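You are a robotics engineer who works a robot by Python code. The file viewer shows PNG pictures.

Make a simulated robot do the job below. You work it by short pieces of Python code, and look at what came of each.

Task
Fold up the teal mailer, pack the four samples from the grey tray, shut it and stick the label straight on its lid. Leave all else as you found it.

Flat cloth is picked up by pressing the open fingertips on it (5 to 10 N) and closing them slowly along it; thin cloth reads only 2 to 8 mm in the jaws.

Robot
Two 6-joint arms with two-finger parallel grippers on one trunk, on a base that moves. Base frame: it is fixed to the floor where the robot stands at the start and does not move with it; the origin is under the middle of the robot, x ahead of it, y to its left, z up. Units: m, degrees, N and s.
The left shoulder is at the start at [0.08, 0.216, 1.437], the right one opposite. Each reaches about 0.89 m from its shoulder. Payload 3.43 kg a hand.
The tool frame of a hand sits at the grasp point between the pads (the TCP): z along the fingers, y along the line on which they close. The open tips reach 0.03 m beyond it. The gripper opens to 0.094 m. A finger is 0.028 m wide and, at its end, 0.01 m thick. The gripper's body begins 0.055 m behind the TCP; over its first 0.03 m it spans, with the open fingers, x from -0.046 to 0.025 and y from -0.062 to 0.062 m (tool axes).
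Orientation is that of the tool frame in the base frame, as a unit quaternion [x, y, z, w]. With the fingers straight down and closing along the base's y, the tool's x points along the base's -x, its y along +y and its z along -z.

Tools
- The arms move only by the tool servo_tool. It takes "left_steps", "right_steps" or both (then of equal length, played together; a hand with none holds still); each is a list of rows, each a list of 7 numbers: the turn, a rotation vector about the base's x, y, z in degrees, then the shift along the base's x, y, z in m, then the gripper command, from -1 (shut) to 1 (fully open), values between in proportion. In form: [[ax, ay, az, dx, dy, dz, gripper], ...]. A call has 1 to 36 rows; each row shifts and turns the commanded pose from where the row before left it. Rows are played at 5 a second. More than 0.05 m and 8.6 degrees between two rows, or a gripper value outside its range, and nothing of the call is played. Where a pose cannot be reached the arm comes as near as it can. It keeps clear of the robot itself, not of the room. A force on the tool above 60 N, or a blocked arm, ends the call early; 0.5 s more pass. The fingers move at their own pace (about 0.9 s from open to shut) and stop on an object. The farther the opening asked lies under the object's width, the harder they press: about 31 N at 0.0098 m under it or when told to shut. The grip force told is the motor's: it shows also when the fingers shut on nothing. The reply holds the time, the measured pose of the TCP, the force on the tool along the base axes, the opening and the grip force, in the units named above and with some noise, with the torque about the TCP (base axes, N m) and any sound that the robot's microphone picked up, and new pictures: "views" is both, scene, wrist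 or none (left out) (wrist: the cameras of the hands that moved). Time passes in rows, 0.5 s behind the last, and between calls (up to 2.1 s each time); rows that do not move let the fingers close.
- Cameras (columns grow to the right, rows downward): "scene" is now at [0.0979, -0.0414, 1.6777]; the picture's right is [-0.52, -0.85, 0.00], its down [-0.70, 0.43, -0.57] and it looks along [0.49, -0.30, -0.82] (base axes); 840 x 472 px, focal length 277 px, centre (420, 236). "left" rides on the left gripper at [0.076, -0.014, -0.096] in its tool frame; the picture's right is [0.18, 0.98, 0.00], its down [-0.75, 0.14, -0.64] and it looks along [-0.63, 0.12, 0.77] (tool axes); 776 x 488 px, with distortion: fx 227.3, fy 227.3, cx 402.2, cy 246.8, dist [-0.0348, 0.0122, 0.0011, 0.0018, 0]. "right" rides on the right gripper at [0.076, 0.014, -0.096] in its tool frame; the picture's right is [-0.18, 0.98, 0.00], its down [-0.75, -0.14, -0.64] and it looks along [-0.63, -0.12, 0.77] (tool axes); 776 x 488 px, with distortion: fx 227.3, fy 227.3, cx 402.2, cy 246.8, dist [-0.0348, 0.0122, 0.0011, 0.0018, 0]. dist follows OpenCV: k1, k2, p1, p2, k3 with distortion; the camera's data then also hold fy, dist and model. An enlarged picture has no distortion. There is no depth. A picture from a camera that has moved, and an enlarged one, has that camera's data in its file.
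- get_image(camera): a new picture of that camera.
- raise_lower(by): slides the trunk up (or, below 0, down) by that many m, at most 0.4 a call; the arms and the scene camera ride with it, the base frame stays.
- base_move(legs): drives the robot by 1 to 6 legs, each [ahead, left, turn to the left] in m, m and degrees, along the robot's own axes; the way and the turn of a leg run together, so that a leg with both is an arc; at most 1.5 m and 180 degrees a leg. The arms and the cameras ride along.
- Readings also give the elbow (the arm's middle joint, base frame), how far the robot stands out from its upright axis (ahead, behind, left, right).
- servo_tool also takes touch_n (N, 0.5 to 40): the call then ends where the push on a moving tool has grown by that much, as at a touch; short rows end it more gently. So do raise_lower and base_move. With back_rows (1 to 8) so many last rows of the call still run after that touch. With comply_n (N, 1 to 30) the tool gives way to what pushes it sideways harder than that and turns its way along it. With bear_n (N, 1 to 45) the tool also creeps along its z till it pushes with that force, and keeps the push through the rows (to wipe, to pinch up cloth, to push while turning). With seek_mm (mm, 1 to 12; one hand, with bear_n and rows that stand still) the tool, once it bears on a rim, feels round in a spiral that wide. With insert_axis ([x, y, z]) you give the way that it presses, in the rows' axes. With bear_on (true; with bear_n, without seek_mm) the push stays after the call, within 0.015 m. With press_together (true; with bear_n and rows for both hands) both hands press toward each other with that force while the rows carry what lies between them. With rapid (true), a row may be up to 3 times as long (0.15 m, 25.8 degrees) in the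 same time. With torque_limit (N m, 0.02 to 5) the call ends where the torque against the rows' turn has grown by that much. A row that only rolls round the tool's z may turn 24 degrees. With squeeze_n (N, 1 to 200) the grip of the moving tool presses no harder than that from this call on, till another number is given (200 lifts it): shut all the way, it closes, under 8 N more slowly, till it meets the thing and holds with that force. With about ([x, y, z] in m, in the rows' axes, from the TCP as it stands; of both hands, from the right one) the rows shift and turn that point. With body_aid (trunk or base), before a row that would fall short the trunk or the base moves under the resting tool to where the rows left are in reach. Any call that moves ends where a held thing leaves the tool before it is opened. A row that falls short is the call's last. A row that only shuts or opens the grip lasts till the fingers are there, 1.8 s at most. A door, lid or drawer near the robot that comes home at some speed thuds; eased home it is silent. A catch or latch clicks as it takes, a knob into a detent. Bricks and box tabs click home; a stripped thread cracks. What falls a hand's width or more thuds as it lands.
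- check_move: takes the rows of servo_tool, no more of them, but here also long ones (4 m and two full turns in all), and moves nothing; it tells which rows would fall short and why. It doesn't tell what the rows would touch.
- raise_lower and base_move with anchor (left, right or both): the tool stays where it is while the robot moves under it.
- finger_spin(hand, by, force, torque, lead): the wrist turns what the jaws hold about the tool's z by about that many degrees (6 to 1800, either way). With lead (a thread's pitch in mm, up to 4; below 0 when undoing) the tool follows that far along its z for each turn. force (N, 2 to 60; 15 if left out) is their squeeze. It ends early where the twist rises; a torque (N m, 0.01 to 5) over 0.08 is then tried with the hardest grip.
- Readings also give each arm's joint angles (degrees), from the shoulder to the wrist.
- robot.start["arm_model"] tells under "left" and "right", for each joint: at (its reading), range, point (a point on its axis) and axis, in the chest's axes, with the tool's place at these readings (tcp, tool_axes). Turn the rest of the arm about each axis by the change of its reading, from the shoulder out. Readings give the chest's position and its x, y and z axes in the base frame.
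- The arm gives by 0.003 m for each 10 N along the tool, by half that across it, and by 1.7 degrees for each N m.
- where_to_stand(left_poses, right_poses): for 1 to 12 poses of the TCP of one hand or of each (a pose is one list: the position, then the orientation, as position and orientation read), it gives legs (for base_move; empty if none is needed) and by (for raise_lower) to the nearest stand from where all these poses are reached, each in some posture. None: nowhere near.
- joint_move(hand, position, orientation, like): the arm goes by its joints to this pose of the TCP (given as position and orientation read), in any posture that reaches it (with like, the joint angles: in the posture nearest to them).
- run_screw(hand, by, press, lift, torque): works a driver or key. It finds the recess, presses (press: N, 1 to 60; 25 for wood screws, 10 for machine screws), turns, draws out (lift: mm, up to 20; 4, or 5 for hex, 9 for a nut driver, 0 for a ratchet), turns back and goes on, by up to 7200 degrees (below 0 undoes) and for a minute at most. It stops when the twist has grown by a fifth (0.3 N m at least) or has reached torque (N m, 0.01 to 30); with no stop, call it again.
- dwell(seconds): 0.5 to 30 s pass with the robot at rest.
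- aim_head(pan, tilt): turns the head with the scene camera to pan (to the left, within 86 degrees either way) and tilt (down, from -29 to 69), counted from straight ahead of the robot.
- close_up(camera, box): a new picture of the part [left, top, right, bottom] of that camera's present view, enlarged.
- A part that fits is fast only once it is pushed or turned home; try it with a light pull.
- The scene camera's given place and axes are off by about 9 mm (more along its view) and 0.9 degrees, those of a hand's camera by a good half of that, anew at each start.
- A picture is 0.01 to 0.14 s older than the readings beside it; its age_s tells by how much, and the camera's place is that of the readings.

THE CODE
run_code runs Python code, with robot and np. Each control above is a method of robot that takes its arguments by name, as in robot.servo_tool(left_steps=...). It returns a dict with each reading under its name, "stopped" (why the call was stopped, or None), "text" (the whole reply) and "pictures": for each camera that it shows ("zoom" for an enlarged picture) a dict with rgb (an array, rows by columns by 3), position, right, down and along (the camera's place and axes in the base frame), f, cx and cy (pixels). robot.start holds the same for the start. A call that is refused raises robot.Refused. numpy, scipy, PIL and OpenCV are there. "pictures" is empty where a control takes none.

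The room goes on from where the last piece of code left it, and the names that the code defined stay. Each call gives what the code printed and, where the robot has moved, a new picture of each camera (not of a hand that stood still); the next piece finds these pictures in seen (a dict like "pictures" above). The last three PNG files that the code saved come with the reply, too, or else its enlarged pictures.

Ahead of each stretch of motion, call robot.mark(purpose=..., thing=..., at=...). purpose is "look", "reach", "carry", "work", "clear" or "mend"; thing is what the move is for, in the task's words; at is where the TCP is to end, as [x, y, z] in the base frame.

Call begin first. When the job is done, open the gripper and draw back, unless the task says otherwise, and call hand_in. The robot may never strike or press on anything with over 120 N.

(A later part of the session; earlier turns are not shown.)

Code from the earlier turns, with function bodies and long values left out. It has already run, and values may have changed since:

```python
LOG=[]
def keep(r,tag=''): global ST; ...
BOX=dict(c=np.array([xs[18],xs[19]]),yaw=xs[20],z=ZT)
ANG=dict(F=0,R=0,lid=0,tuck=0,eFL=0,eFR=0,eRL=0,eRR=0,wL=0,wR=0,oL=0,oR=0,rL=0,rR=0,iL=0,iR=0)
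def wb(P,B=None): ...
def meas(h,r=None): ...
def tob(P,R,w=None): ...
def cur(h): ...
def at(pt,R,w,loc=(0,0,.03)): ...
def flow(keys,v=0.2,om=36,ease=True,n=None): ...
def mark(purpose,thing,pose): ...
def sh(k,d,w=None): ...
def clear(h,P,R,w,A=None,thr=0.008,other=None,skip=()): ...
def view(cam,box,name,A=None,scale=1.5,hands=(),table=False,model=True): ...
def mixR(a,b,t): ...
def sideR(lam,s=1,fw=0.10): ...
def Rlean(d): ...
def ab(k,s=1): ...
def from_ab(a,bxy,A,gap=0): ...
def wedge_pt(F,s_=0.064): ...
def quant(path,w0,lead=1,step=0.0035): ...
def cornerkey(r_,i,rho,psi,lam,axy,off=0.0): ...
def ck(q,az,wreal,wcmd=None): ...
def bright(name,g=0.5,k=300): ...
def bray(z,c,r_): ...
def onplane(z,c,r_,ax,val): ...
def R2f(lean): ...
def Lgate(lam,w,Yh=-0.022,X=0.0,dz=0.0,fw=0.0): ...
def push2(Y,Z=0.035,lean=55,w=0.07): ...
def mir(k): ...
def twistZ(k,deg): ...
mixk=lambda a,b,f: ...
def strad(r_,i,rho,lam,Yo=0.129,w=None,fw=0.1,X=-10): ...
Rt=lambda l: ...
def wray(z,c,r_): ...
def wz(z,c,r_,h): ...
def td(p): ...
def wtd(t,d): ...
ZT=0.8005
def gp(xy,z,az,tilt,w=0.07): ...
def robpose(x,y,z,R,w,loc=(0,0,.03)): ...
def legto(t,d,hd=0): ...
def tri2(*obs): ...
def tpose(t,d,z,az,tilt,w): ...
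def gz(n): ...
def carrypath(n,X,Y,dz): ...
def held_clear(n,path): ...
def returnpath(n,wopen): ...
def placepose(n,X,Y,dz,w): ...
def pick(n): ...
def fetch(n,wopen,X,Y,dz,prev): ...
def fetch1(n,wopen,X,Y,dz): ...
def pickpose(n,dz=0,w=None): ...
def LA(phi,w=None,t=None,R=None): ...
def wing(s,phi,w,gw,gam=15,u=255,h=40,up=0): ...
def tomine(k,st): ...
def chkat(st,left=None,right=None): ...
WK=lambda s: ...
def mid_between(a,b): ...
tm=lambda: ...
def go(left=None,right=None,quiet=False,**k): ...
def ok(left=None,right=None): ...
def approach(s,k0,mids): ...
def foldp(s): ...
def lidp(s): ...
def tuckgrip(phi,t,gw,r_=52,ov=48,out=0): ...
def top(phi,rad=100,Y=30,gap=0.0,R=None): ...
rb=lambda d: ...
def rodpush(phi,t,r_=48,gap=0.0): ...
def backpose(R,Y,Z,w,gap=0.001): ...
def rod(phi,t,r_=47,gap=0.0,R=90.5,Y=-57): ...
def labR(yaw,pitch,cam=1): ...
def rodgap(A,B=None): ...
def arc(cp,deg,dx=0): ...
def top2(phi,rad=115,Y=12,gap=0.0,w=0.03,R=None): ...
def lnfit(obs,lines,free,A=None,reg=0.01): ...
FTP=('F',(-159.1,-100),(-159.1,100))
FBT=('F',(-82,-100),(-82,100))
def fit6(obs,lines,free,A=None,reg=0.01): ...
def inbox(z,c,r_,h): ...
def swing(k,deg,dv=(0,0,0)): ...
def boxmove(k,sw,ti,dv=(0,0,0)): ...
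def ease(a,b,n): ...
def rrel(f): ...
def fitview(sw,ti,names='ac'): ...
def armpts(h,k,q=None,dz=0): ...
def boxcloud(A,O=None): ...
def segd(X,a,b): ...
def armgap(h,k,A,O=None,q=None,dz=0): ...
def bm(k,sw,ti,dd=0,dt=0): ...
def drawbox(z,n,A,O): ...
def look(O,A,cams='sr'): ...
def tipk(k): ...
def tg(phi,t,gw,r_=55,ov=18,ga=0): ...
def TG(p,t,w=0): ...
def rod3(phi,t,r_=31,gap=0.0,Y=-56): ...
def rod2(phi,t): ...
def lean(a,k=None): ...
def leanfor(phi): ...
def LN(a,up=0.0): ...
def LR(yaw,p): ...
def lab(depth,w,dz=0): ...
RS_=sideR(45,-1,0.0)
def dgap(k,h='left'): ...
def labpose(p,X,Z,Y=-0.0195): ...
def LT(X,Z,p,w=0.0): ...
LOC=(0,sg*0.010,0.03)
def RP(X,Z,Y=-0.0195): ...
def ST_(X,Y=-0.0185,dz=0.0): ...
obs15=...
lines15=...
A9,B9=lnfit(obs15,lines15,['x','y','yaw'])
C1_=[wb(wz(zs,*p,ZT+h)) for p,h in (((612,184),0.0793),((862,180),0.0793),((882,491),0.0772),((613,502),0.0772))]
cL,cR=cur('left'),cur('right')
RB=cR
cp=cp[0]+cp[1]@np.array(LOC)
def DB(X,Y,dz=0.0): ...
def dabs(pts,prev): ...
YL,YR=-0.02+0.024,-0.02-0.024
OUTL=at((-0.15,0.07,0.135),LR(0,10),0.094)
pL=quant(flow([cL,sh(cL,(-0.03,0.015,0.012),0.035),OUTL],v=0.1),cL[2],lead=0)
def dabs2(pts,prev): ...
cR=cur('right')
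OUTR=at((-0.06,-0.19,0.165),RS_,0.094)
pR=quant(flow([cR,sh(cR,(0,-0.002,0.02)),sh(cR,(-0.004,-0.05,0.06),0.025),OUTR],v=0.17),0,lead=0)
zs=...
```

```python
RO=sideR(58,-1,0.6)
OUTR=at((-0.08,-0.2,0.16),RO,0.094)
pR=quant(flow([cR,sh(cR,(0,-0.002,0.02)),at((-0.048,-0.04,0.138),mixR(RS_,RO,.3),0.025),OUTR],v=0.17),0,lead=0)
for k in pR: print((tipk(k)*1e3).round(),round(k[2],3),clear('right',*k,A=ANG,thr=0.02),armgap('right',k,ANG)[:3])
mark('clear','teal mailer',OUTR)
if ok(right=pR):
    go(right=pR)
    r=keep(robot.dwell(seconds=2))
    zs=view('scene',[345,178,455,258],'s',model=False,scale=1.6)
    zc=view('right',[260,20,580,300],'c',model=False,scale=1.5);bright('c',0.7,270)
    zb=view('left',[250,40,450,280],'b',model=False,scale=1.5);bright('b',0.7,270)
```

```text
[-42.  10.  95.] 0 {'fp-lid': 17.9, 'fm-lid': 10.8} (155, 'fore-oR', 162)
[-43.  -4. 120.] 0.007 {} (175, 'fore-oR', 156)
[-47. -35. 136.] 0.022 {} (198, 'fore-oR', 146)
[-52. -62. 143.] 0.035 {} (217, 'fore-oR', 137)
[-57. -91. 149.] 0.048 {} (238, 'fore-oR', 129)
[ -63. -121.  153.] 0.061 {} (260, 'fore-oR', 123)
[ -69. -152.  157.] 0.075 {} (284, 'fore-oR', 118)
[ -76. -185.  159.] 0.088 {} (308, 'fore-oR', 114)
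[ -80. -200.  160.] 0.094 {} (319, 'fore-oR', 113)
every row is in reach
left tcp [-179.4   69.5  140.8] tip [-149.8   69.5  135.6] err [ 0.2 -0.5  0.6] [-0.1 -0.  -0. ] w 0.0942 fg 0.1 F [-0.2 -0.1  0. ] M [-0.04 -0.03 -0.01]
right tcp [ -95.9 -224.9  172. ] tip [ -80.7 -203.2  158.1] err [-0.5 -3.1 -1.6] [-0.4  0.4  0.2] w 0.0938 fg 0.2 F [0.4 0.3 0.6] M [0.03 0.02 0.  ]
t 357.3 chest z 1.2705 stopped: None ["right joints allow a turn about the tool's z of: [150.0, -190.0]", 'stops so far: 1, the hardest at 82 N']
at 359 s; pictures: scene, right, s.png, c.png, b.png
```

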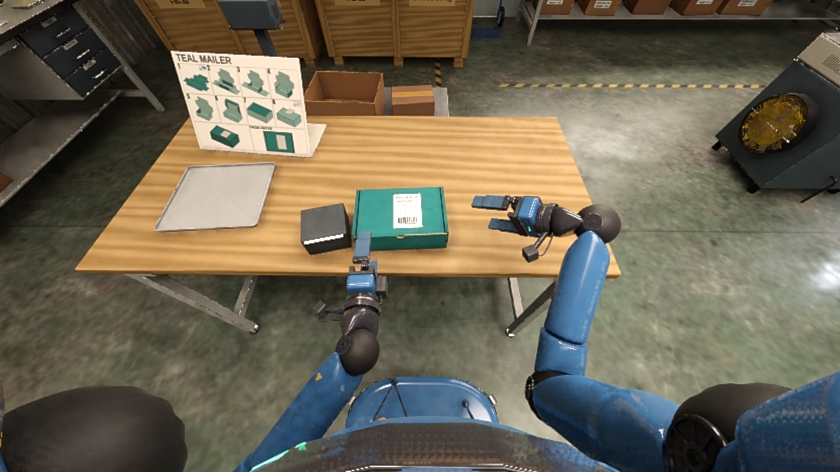

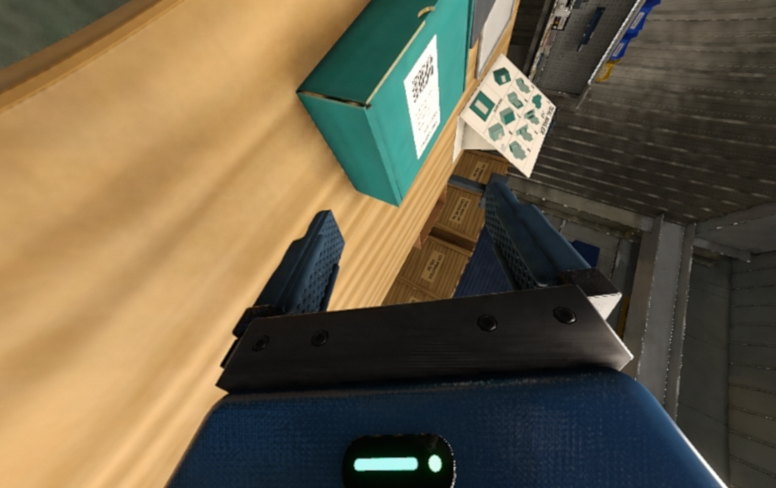

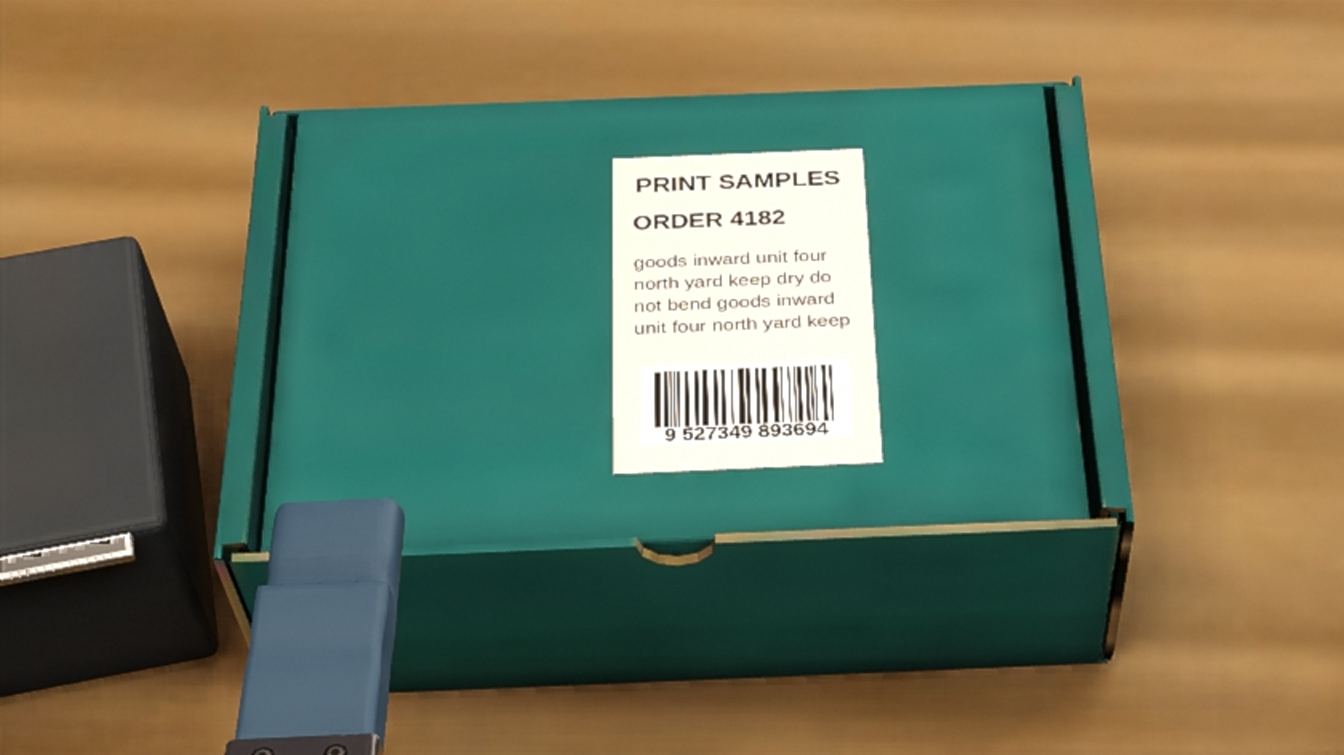

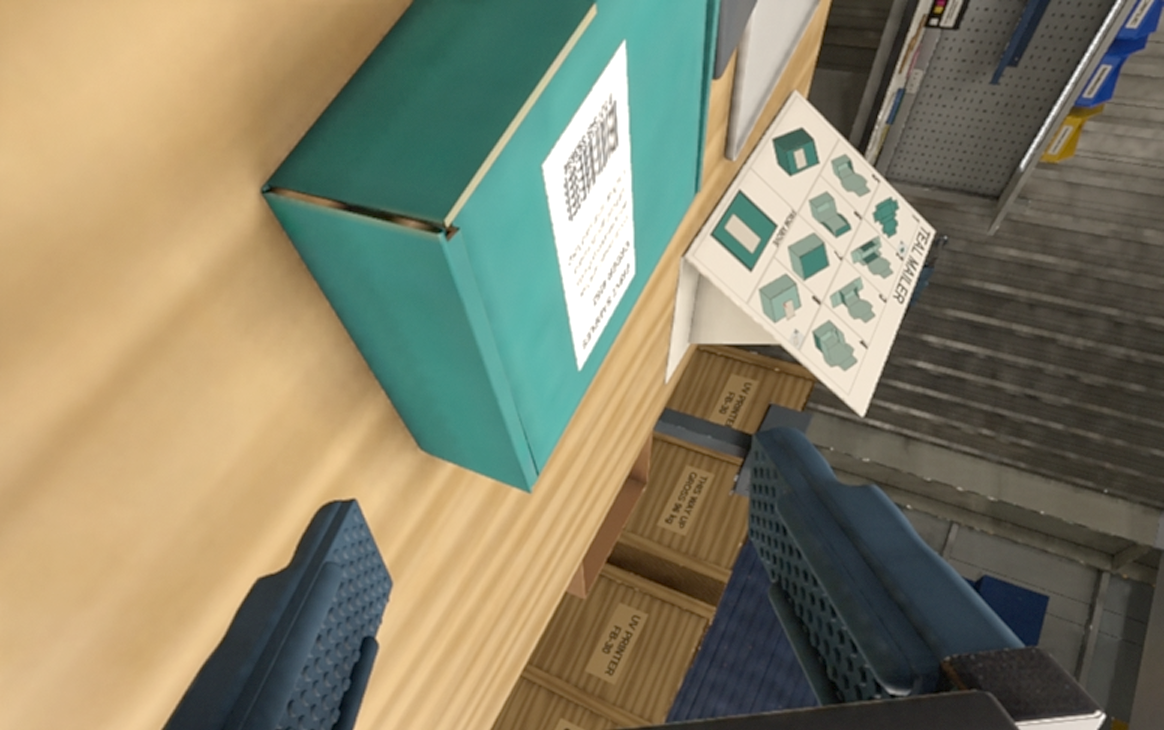

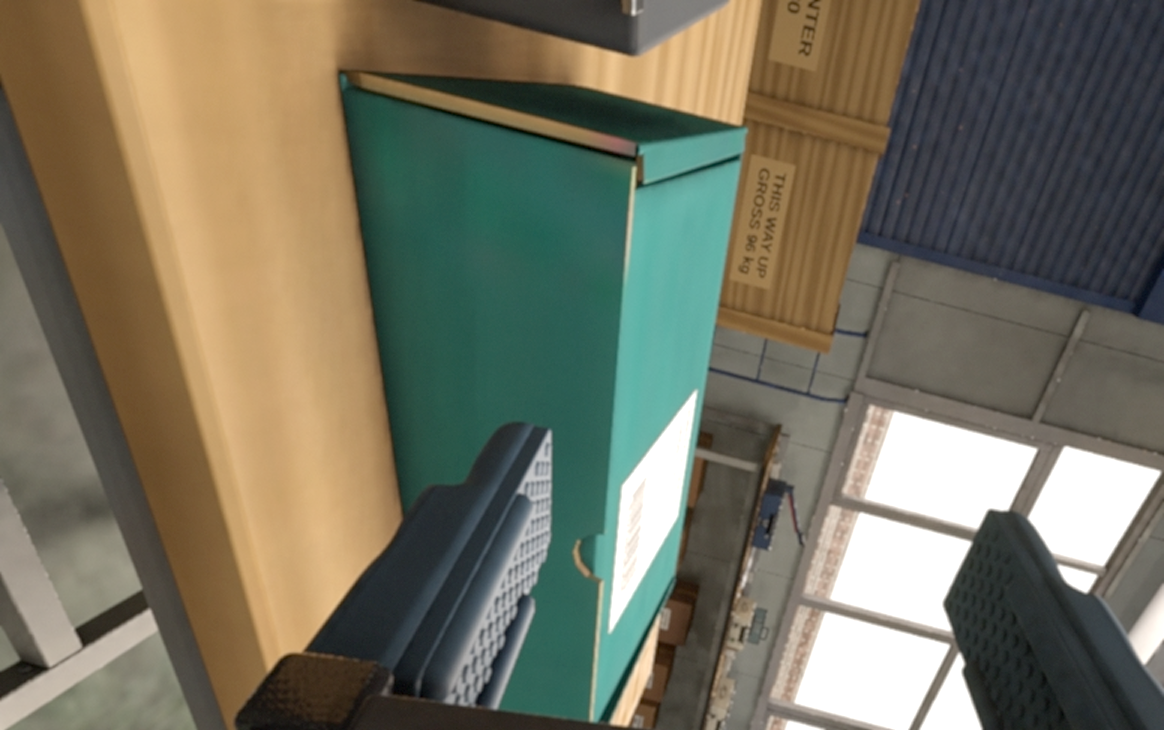

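```python
obs16=[(zs,264,107,'oL',82,204.3),(zs,1078,77,'oR',82,-204.3),(zs,217,560,'oL',-82,204.3),(zs,1131,521,'oR',-82,-204.3),(zs,1109,660,'oR',-82,-125.2)]
A9,B9=lnfit(obs16,[(zs,500,549)+FTP,(zs,1000,527)+FTP,(zs,500,688)+FBT],['x','y','yaw']);BOX.update(B9)
C2=np.array([wb(wz(zs,*p,ZT+h)) for p,h in (((613,158),0.0790),((862,149),0.0790),((883,462),0.0770),((613,474),0.0770))]);print((C2*1e3).round(1).tolist(),C2.mean(0)*1e3)
v=C2[0]+C2[1]-C2[2]-C2[3];print('label turn',np.degrees(np.arctan2(v[1],v[0])))
print('dispenser far right top',td(wz(zs,133,237,ZT+0.07)).round(3),'near right foot',td(wz(zs,217,652,ZT)).round(3))
ks=('time_s','left_','right_','trunk','robot x','stands','chest','head','left joints','right joints','stops so far')
for tag,r in LOG:
    ex=[l for l in r['text'].split('\n') if l and not l.startswith(ks)]
    if ex and (r['time_s']>280 or any(w in ' '.join(ex) for w in ('click','thud','crack','sound','heard','leant'))): print(r['time_s'],[e[:130] for e in ex])
```

```text
{'x': -0.6, 'y': -0.3, 'yaw': 0.0} res [0.7 1.1 1.7 0.5 0.8] [ 0.2 -0.1 -0.1]
[[57.8, 18.3, 79.0], [57.6, -57.8, 79.0], [-56.8, -58.1, 77.0], [-57.1, 18.3, 77.0]] [  0.3454 -19.8143  78.    ]
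label turn 0.07023580571763893
dispenser far right top [0.772 0.185] near right foot [0.746 0.081]
147.4 ['heard: click, click']
185.2 ['heard: click, click']
295.6 ['the left forearm leant on something, up to 11 N']
326.5 ["stopped in row 6 (left hand): the force on the tool changed by as much as was asked; the commanded pose now lies on the row's line"]
335.6 ["stopped in row 4 (left hand): the force on the tool changed by as much as was asked; the commanded pose now lies on the row's line"]
at 359 s; pictures: none, as the robot has not moved
```

Request:
hand_in()

```text
Handed in.
```

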